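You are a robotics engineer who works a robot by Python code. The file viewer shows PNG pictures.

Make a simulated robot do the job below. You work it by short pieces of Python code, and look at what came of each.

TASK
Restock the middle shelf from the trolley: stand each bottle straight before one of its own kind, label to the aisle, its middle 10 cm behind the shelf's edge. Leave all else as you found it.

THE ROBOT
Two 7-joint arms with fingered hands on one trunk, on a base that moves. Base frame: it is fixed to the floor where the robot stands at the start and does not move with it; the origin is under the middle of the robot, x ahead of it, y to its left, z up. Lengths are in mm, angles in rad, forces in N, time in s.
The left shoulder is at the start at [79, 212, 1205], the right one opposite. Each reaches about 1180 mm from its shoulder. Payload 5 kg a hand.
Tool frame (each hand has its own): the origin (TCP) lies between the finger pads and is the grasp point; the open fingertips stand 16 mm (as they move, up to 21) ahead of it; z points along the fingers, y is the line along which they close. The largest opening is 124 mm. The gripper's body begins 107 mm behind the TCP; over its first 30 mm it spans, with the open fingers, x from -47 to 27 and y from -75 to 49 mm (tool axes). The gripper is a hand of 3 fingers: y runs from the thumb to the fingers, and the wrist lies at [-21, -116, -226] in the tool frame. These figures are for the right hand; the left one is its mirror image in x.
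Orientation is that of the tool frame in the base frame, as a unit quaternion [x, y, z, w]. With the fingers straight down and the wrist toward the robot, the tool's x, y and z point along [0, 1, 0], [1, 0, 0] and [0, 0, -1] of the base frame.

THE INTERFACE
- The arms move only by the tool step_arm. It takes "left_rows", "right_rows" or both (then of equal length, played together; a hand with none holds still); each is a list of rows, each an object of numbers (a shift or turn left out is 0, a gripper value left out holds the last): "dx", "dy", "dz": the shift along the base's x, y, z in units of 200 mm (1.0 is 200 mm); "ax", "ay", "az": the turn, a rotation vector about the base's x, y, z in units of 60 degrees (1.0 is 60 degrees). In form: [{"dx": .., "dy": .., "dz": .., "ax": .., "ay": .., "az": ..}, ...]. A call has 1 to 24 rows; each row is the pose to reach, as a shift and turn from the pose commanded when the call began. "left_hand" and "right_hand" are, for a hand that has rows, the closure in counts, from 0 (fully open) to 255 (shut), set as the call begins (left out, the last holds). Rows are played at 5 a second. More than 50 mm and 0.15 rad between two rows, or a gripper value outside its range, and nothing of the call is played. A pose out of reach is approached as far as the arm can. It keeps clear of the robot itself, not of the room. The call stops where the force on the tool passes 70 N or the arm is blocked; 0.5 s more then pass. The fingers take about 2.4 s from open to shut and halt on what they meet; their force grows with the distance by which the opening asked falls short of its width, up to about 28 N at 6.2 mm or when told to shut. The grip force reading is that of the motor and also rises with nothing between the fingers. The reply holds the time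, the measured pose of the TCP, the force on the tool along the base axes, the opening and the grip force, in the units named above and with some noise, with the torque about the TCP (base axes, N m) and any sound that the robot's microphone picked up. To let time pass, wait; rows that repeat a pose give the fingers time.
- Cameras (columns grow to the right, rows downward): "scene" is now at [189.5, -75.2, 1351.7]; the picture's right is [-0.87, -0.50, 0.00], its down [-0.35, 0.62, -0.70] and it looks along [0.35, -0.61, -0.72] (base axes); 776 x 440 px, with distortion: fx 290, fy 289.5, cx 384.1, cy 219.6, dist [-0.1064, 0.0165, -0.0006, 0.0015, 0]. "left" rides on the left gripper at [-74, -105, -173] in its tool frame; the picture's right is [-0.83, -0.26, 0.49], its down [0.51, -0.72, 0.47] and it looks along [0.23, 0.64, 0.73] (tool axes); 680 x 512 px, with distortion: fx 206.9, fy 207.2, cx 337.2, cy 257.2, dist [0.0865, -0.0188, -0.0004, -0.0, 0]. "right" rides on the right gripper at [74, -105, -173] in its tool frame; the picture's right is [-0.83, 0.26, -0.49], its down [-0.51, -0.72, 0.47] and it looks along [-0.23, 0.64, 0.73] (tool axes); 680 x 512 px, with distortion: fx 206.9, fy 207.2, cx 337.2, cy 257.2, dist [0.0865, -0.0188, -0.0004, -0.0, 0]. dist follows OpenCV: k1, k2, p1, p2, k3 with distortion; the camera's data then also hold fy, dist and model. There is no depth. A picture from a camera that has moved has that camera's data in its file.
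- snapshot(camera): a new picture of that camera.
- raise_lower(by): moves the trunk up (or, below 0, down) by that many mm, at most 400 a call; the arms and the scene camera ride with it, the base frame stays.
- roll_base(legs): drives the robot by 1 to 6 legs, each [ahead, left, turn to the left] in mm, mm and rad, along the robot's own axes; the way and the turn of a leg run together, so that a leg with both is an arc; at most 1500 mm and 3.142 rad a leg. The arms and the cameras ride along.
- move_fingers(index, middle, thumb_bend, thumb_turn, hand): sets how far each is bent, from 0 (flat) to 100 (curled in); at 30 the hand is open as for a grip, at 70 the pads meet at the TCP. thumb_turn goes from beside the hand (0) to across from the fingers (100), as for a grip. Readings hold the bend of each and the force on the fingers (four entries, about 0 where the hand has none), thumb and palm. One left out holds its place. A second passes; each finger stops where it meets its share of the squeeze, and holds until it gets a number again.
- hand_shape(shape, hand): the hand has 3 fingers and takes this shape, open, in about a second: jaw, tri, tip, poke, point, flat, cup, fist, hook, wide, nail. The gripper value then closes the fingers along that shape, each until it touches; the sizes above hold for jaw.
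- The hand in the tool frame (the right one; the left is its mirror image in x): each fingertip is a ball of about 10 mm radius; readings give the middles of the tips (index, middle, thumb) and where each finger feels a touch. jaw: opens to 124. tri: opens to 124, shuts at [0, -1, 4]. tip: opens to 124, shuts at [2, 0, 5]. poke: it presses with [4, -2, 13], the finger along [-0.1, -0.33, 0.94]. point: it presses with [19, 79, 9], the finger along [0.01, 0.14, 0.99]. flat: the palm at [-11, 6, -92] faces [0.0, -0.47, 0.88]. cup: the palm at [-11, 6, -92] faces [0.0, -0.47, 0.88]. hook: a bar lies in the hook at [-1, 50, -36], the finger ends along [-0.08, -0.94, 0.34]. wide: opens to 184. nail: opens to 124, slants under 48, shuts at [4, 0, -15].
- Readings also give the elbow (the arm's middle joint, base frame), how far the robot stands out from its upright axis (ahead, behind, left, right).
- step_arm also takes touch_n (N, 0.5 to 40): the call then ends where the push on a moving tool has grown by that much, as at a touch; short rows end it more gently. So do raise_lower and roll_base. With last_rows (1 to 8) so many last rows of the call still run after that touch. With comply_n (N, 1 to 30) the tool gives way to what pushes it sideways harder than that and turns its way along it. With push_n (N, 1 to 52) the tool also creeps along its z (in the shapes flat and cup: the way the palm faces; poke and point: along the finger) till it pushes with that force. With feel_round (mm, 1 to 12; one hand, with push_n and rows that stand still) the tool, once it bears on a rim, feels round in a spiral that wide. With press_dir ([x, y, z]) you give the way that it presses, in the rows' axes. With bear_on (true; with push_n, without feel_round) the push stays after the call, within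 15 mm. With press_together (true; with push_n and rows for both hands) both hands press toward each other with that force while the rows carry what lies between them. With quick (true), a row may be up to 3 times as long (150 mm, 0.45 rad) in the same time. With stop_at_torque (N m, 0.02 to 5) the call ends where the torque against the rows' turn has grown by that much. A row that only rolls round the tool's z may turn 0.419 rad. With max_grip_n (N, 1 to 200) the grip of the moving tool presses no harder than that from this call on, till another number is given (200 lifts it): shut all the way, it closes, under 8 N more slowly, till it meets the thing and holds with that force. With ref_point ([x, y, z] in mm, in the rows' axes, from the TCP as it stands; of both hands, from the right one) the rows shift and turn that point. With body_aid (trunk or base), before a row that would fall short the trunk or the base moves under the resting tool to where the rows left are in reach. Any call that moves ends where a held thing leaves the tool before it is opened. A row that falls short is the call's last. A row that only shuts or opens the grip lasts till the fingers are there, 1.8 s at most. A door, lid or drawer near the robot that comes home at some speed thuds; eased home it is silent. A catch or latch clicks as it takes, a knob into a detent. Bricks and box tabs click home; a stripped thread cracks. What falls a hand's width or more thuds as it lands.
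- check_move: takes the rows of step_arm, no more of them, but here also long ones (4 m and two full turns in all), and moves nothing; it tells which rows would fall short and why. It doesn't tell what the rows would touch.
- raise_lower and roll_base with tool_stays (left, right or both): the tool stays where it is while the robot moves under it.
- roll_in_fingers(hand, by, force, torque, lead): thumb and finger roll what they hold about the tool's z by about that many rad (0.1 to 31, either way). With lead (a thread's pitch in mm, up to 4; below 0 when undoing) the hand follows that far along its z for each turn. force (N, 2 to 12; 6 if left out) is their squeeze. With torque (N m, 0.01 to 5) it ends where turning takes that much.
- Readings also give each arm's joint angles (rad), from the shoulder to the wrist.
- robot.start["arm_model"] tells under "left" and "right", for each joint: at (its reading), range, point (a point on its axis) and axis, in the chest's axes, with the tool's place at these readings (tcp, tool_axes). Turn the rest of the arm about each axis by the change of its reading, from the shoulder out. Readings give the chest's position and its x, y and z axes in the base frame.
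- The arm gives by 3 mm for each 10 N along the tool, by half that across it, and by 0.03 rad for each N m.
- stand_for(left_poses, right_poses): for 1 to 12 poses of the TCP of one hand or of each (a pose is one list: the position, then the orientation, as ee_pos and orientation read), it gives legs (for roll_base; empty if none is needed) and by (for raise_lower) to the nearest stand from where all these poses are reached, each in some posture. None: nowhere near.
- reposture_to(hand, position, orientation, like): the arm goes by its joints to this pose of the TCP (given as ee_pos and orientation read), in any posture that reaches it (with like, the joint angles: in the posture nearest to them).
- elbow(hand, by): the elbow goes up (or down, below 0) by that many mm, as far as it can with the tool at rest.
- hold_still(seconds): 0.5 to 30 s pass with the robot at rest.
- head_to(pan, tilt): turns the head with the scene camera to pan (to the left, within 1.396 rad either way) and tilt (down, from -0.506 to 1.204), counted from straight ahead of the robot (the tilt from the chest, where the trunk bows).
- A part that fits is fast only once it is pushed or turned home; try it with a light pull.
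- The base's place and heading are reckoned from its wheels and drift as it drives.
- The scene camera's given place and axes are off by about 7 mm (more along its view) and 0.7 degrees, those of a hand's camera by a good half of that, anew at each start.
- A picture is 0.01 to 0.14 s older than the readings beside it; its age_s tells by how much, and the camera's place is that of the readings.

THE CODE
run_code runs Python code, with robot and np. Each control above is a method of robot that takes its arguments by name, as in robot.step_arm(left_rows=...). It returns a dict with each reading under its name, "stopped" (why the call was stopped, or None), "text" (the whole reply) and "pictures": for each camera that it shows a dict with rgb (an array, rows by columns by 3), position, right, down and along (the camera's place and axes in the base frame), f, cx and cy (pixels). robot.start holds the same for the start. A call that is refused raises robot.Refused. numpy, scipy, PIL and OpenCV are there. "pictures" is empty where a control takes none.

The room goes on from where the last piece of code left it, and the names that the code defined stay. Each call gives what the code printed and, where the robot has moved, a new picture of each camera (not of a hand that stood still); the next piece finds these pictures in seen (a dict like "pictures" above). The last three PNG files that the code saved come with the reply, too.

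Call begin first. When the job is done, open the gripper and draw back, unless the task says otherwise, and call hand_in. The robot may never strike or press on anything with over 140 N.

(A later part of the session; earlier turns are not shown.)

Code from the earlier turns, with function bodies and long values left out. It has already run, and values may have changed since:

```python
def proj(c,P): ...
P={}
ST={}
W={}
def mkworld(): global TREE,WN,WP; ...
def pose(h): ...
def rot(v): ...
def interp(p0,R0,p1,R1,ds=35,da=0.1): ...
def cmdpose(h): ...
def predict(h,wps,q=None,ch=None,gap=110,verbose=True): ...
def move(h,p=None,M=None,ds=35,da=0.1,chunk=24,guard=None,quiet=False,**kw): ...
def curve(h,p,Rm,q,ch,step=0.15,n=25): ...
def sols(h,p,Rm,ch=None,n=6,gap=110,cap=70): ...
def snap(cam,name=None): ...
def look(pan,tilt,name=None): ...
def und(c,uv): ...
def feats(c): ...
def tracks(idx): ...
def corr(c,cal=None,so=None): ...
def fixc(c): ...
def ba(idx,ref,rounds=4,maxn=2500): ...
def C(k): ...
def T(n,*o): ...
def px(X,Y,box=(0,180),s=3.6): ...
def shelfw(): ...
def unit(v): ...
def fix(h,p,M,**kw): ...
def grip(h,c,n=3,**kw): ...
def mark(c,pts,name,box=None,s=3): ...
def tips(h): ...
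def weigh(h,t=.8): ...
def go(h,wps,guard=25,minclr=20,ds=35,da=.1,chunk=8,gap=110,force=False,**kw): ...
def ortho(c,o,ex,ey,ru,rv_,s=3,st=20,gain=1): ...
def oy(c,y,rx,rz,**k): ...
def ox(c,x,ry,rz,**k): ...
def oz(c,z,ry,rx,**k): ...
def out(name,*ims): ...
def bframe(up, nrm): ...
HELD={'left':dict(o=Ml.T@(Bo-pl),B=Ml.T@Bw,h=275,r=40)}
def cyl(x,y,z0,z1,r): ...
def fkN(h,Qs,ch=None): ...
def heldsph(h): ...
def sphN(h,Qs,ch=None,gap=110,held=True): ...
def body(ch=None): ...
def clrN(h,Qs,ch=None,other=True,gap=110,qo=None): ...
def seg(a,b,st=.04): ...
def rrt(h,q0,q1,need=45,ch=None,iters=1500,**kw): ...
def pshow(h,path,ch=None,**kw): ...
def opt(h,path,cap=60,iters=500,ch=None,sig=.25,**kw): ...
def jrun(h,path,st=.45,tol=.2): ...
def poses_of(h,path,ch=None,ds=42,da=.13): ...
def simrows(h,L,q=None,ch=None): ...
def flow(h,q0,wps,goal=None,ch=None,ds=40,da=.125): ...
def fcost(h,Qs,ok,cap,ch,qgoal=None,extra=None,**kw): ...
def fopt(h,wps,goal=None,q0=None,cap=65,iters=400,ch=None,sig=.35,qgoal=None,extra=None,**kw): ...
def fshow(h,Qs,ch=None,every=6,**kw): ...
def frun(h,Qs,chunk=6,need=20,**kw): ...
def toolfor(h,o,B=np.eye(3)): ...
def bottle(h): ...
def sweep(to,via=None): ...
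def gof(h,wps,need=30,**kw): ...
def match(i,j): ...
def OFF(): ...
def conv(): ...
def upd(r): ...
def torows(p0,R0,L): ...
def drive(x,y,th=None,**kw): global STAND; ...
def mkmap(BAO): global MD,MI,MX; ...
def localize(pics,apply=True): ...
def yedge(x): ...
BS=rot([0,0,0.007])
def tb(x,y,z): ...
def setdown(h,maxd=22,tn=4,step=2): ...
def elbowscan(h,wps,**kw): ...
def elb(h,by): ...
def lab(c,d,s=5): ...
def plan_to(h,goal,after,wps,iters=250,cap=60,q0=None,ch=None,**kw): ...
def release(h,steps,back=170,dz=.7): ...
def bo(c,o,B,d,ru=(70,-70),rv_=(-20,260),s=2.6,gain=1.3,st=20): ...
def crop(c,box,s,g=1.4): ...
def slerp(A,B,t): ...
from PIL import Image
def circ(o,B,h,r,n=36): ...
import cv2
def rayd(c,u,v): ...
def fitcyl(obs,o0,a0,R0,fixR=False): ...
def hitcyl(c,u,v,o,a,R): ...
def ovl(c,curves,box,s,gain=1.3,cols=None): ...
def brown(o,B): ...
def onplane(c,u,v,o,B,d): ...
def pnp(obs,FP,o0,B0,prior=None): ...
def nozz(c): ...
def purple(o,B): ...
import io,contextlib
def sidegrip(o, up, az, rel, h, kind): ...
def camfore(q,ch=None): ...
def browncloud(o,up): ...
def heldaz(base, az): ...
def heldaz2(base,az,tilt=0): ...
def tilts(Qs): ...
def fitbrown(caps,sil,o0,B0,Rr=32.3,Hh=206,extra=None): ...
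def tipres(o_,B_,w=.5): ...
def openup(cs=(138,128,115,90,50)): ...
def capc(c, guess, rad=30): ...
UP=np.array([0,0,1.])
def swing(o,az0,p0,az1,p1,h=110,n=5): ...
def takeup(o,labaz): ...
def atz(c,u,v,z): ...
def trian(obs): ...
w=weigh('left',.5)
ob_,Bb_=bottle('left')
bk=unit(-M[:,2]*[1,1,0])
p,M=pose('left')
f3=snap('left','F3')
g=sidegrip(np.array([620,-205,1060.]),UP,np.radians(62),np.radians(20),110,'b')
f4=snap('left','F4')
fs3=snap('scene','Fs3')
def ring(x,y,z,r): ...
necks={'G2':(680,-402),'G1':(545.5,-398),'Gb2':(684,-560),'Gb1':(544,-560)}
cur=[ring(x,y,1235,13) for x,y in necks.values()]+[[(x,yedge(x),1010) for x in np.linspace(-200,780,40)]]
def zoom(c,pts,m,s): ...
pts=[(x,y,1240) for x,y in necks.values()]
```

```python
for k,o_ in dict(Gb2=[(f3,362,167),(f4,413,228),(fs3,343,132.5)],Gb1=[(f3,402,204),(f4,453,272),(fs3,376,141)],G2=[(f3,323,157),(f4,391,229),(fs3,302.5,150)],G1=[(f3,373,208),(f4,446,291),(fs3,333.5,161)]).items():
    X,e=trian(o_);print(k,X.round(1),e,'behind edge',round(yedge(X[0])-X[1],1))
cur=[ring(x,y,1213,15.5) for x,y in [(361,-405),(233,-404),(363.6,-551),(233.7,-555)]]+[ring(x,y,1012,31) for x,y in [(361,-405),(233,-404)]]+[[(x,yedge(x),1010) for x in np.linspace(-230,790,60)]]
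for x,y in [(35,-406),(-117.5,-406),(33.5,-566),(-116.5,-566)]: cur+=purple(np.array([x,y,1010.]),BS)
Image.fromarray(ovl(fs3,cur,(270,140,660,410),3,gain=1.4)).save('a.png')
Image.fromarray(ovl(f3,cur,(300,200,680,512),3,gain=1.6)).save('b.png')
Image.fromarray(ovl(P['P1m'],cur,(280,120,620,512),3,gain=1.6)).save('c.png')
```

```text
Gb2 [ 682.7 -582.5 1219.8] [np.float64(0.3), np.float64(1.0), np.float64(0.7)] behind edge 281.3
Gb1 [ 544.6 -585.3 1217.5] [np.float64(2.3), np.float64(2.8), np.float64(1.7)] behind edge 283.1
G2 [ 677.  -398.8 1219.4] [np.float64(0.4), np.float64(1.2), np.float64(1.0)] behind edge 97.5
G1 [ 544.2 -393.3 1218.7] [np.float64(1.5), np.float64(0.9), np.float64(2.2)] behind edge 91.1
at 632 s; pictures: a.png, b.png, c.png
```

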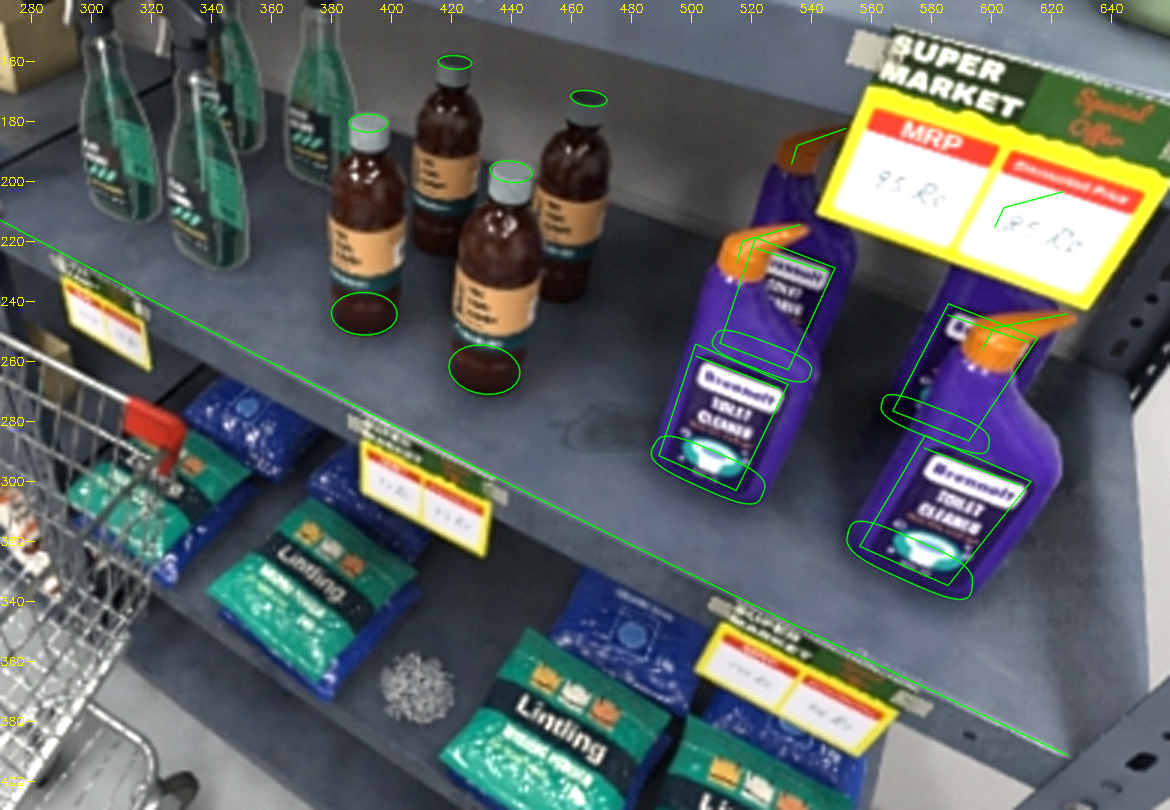

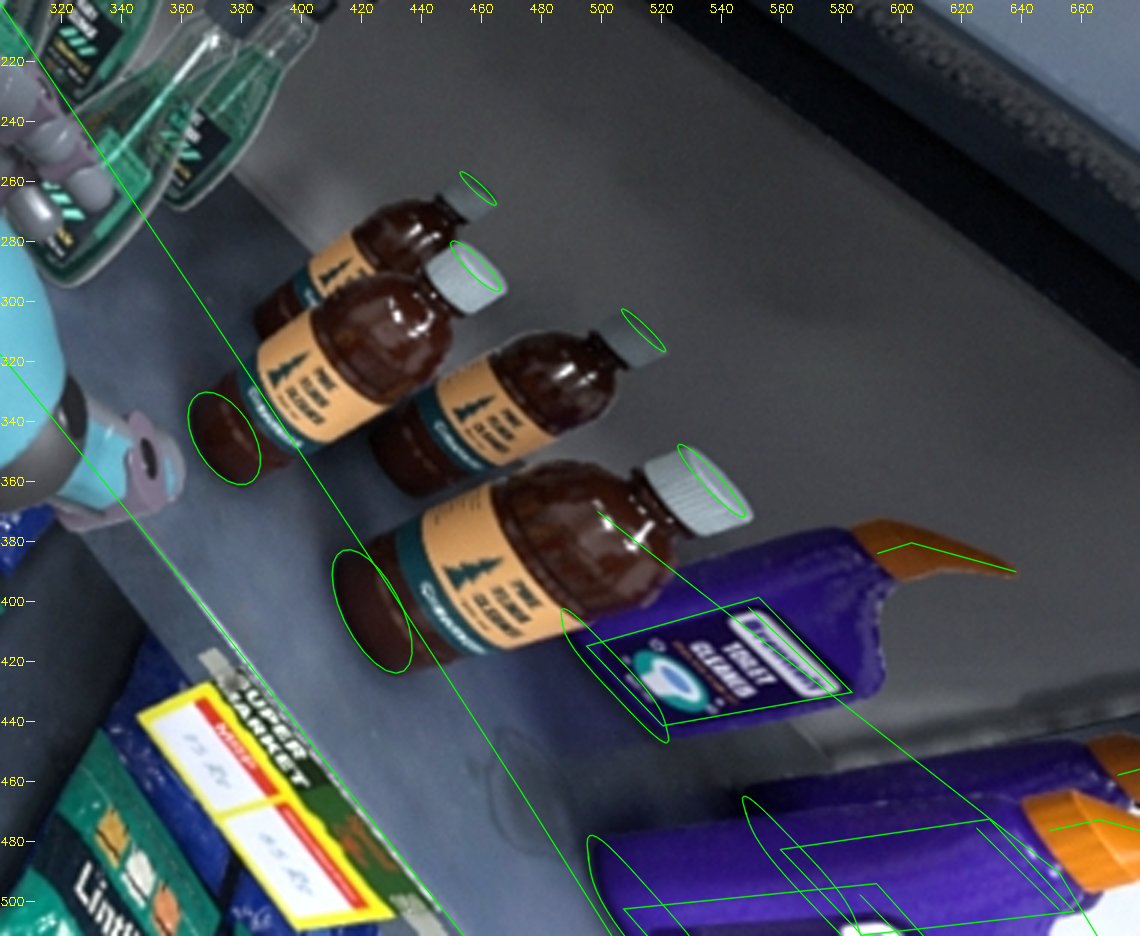

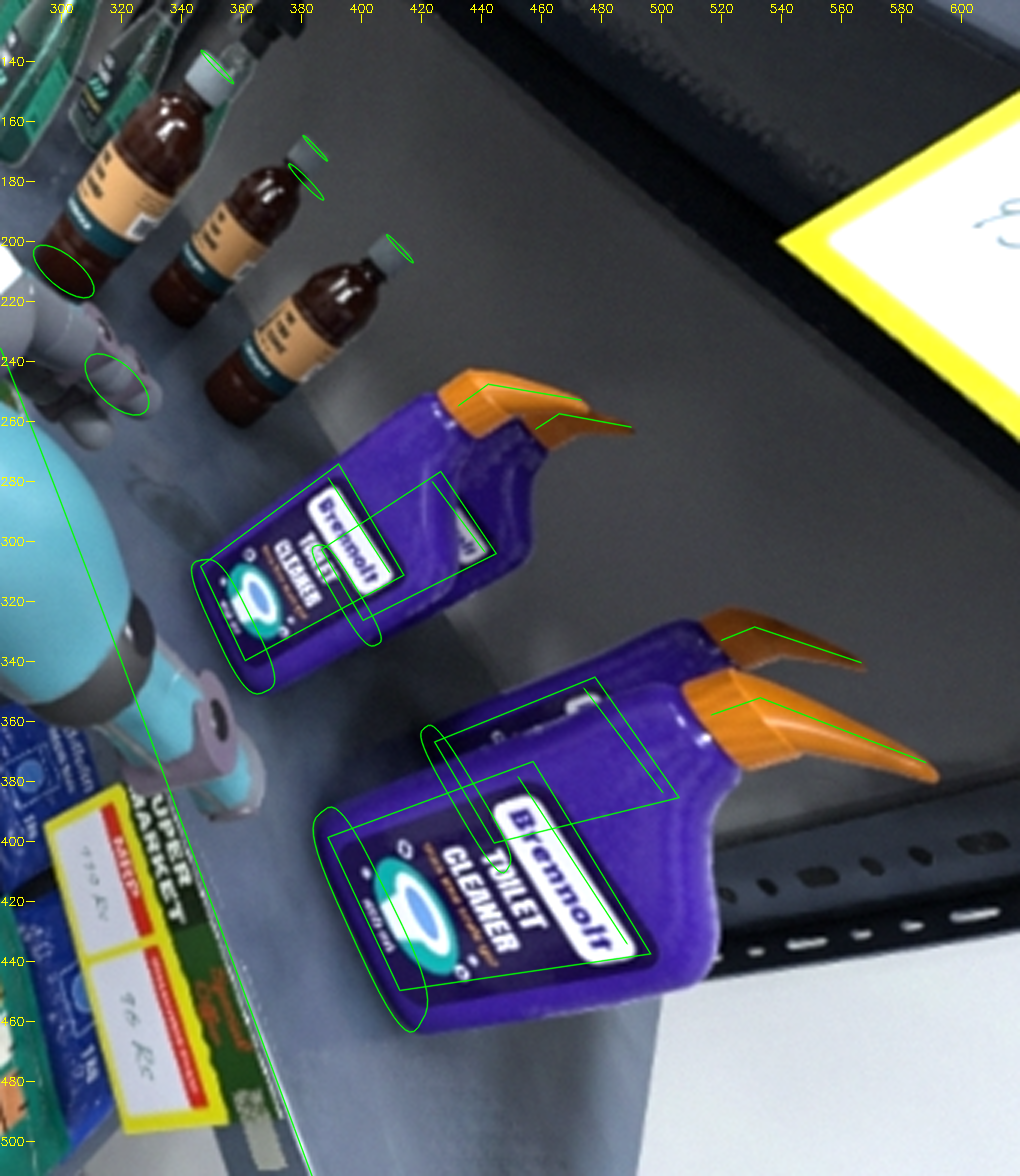

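```python
cur=[]
for x,y in [(544.5,yedge(544.5)-100),(679,yedge(679)-100)]:
    cur+=[ring(x,y,1235,13),ring(x,y,1218,14),[(x+41*np.sign(np.cos(t))*abs(np.cos(t))**.7,y+21*np.sign(np.sin(t))*abs(np.sin(t))**.7,1013) for t in np.linspace(0,6.3,40)]]
cur+=[[(x,yedge(x),1010) for x in np.linspace(380,790,30)]]
ims=[]
for k in ['B2q','B2k','B1h4']:
    c=P[k];uv=proj(C(c),np.array([(544,-402,1280),(679,-401,1280),(544,-402,1010),(679,-302,1010),(544,-302,1010)],float))
    x0,y0=np.maximum(uv.min(0)-20,0).astype(int);x1,y1=(uv.max(0)+20).astype(int)
    if k!='B1h4': Image.fromarray(ovl(c,cur,(x0,y0,min(x1,680),min(y1,512)),5,gain=1.9)).save(k+'.png')
c=P['B2e'];Image.fromarray(ovl(c,cur,(240,50,440,300),4,gain=1.9)).save('c.png')
```

```text
at 632 s; pictures: B2q.png, B2k.png, c.png
```

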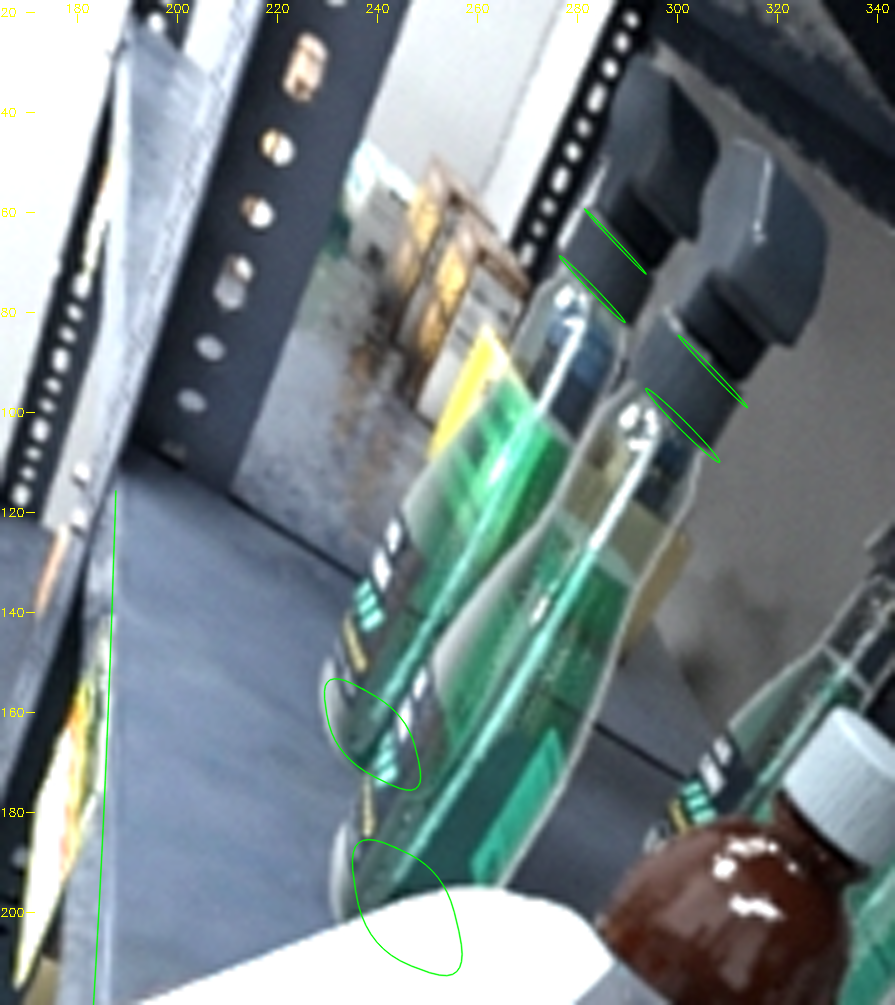

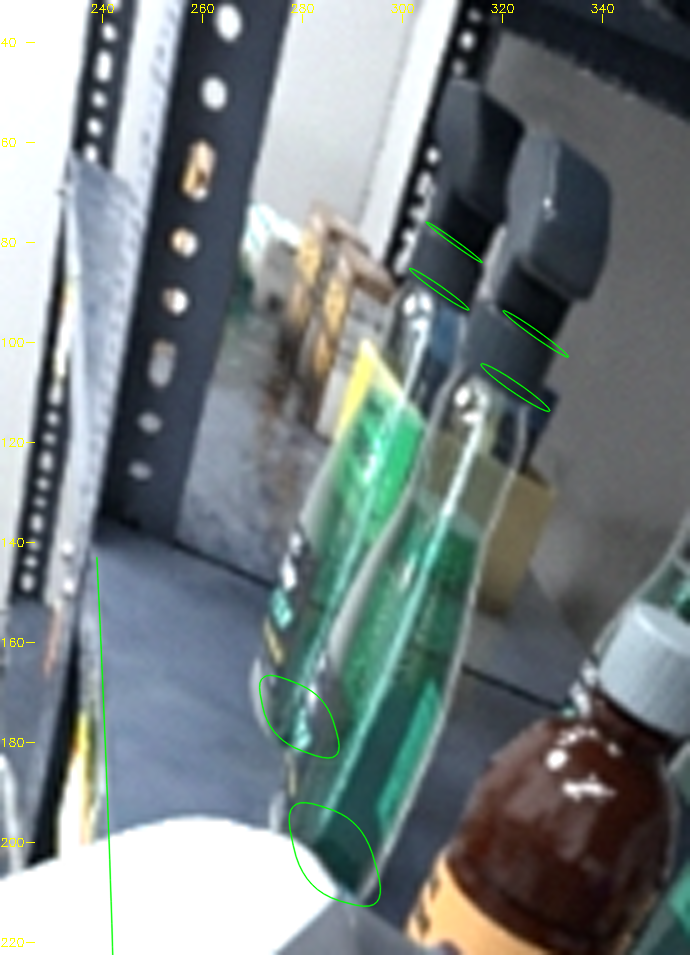

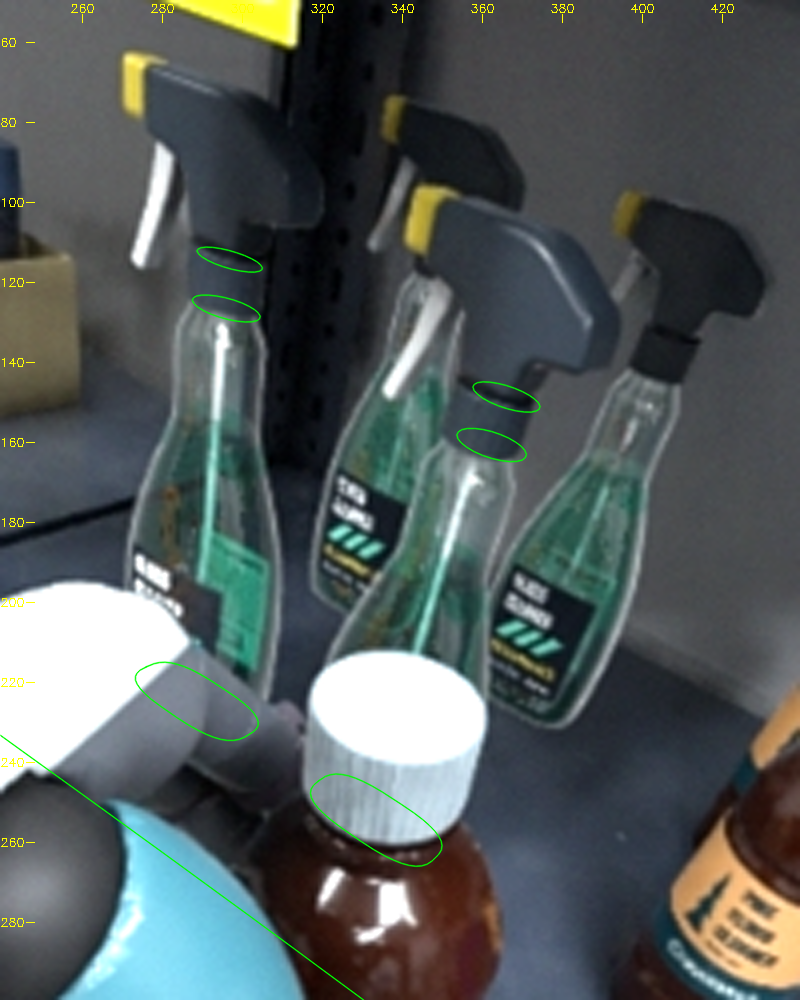

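```python
g=sidegrip(np.array([620,-90,1110.]),UP,np.radians(70),np.radians(25),110,'b')
ok=gof('left',[g],need=40,ds=25,gap=81)
with contextlib.redirect_stdout(io.StringIO()): grip('left',0,n=4)
look(0.55,0.9); ft=snap('scene','Ft')
rim=[[(383,322,962),(882,364,968),(865,-268,832),(527,-296,832),(383,322,962)]]
Image.fromarray(ovl(ft,rim,(130,40,600,400),2.6 if False else 3,gain=1.2)).save('a.png')
look(-0.1,0.6); _=robot.hold_still(seconds=2); ff=snap('scene','Ff')
Image.fromarray(ovl(ff,[],(230,0,700,440),2,gain=1.3)).save('b.png')
print(ST['left_finger_gap'],pose('left')[0],ST['left_force'],ST['right_force'])
```

```text
plan ok True clr 114 margin 0.48 q [ 1.84  1.32 -1.83  2.03  0.56 -0.32  2.32] elb [ 520.  582. 1371.]
t 634.5 stopped None base [-74.0, 230.9, -0.7961] chest [-75.3, 235.6, 1369.9] trunk [-549.0, 15.0]
left [622.1, -90.0, 1220.1] [0.6896, 0.4837, -0.4423, 0.3079] F [0.9, -0.1, -0.3] T [-0.02, -0.02, -0.02] gap 81.5 gf 0.1 ff [0.1, 0.0, 0.1, 0.1, 0.0, 0.0] 
   q [1.885, 1.323, -1.881, 2.028, 0.548, -0.309, 2.344] elb [519.9, 581.4, 1376.1]
   clr 189 hand-up
121.3 [ 622.1  -89.8 1219.7] [-0.7, 0.5, -0.9] [-0.1, -0.1, -0.1]
at 642 s; pictures: scene, left, a.png, b.png
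```

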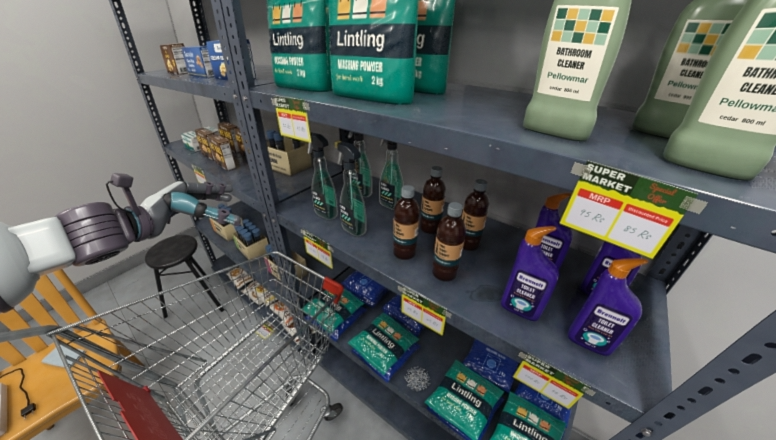

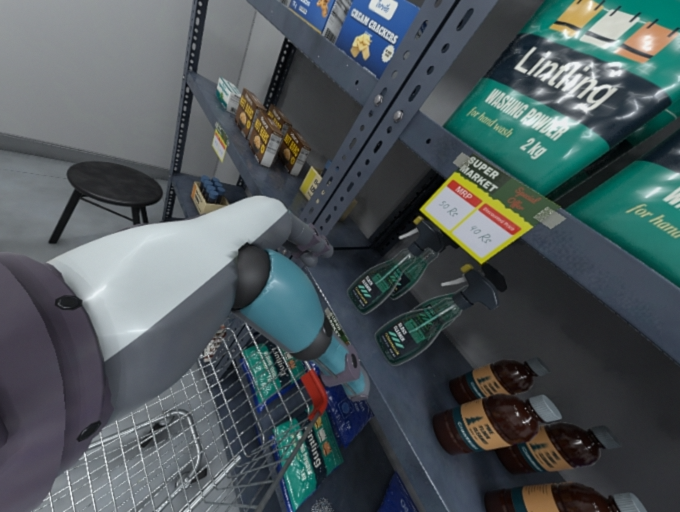

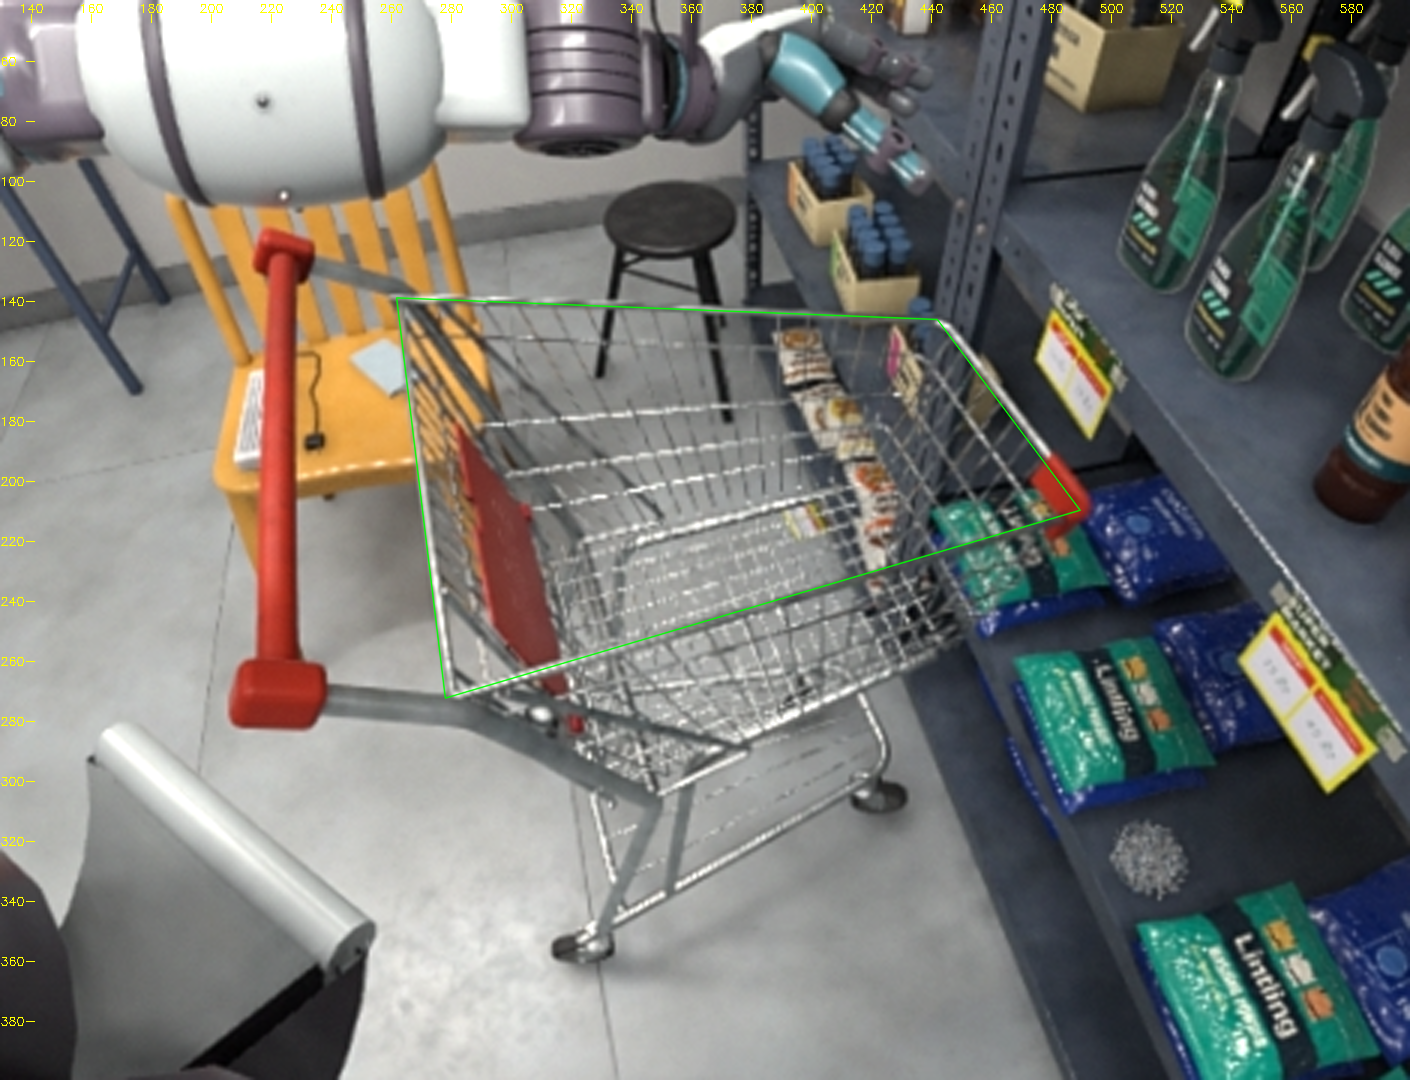

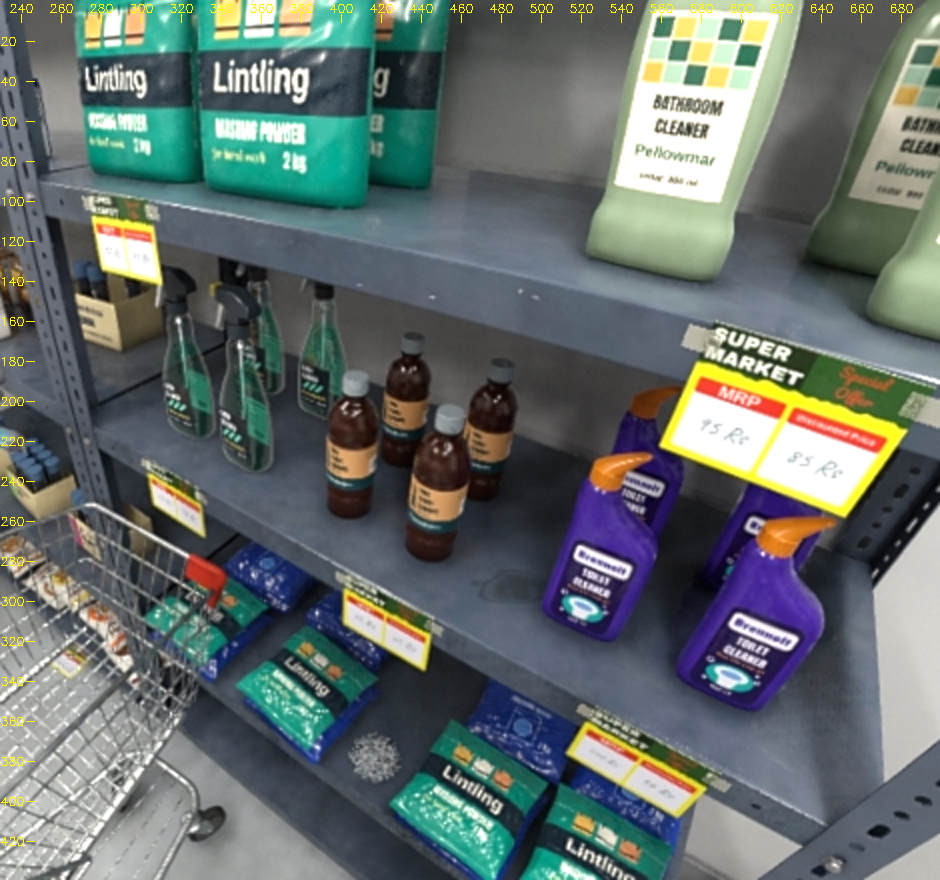

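```python
Image.fromarray(robot.start['pictures']['scene']['rgb']).resize((1552,880),Image.BICUBIC).save('a.png')
```

```text
at 642 s; pictures: a.png
```

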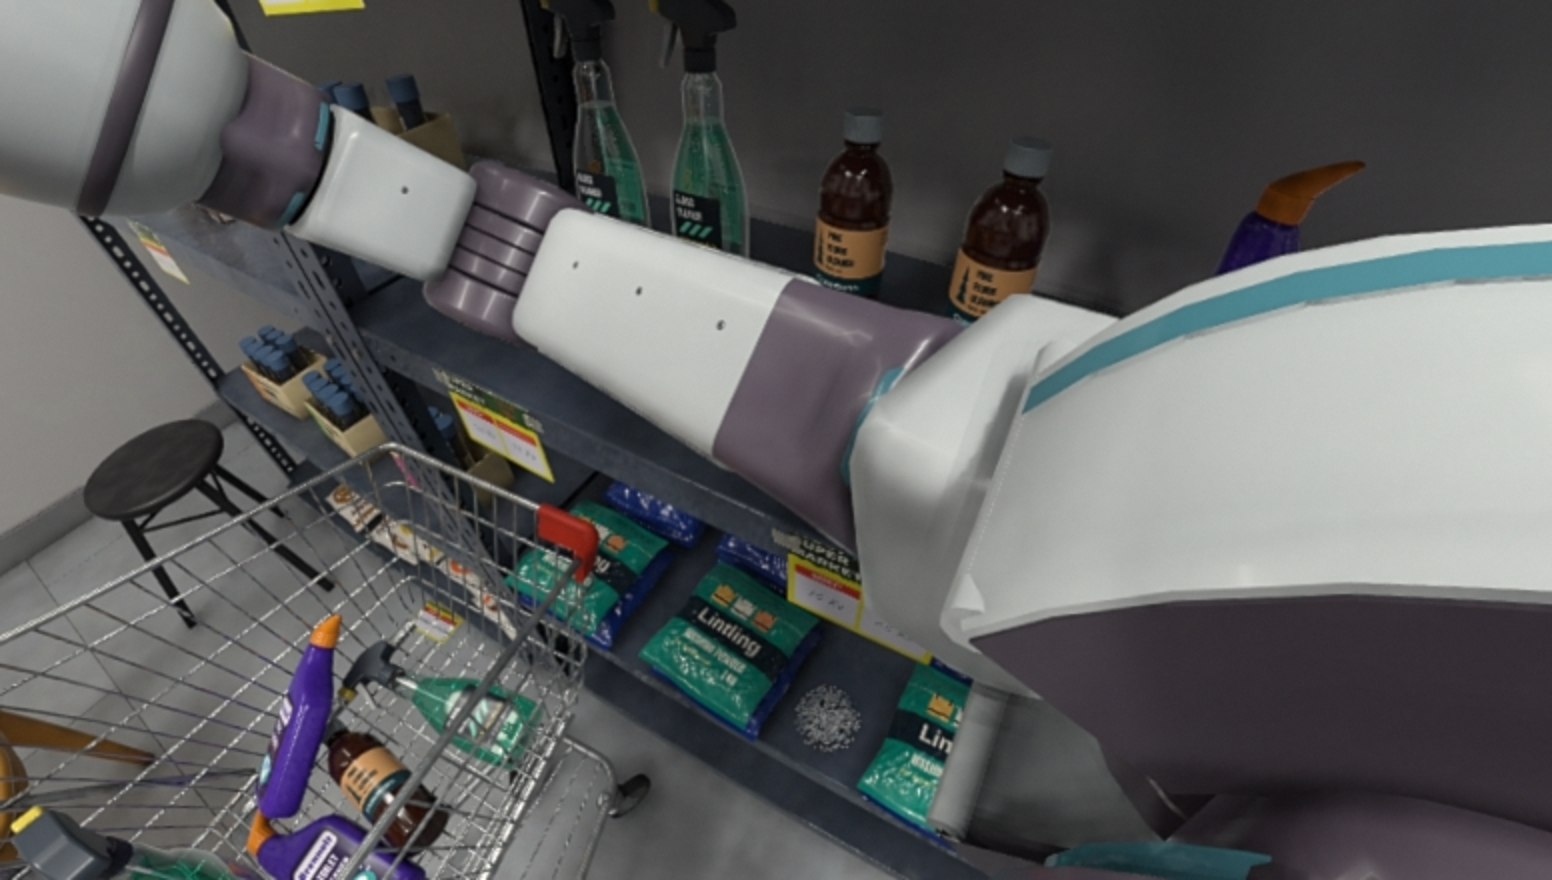

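```python
ims=[]
for k in list(P.keys())[:30]:
    c=P[k]
    if c.get('cam')!='scene': continue
    uv=proj(C(c),np.array([[150,-400,1010.]]))[0]
    if 60<uv[0]<716 and 50<uv[1]<390:
        x,y=uv.astype(int);print(k,c['st'].get('time') if isinstance(c['st'],dict) else None,uv.round())
        ims.append(cv2.resize(np.clip(c['rgb'][y-50:y+50,x-60:x+60]*1.5,0,255).astype(np.uint8),None,fx=3,fy=3))
    if len(ims)==4:break
Image.fromarray(np.hstack(ims)).save('b.png')
```

```text
Traceback (most recent call last):
  File "code162", line 7, in <module>
    x,y=uv.astype(int);print(k,c['st'].get('time') if isinstance(c['st'],dict) else None,uv.round())
                                                                 ~^^^^^^
KeyError: 'st'
at 642 s; pictures: none, as the robot has not moved
```

```python
ims=[]
for k in list(P.keys())[:30]:
    c=P[k]
    if c.get('cam')!='scene': continue
    uv=proj(C(c),np.array([[150,-400,1010.]]))[0]
    if 60<uv[0]<716 and 50<uv[1]<390:
        x,y=uv.astype(int);print(list(P).index(k),k,uv.round())
        ims.append(cv2.resize(np.clip(c['rgb'][y-50:y+50,x-60:x+60]*1.5,0,255).astype(np.uint8),None,fx=3,fy=3))
    if len(ims)==4:break
Image.fromarray(np.hstack(ims)).save('b.png')
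```

```text
0 s0 [509. 254.]
9 s7 [630. 185.]
10 s8 [487. 274.]
14 s10 [666. 278.]
at 642 s; pictures: b.png
```

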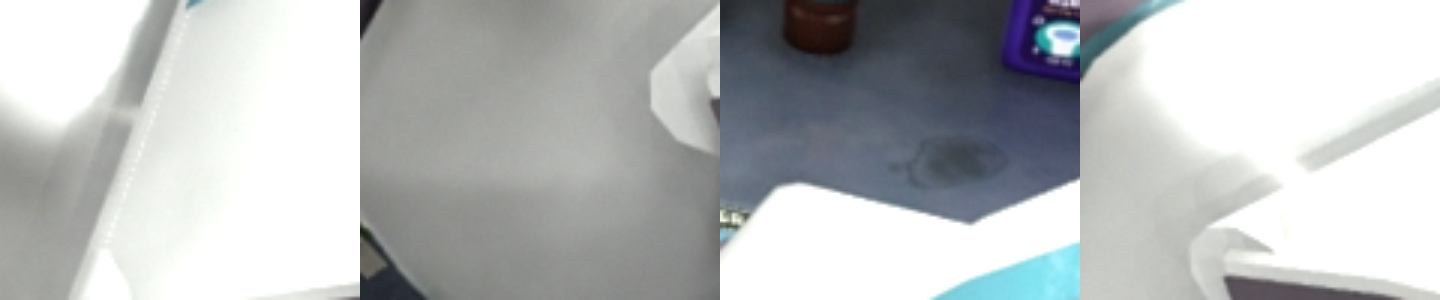

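Request:
hand_in()

```text
Handed in.
```

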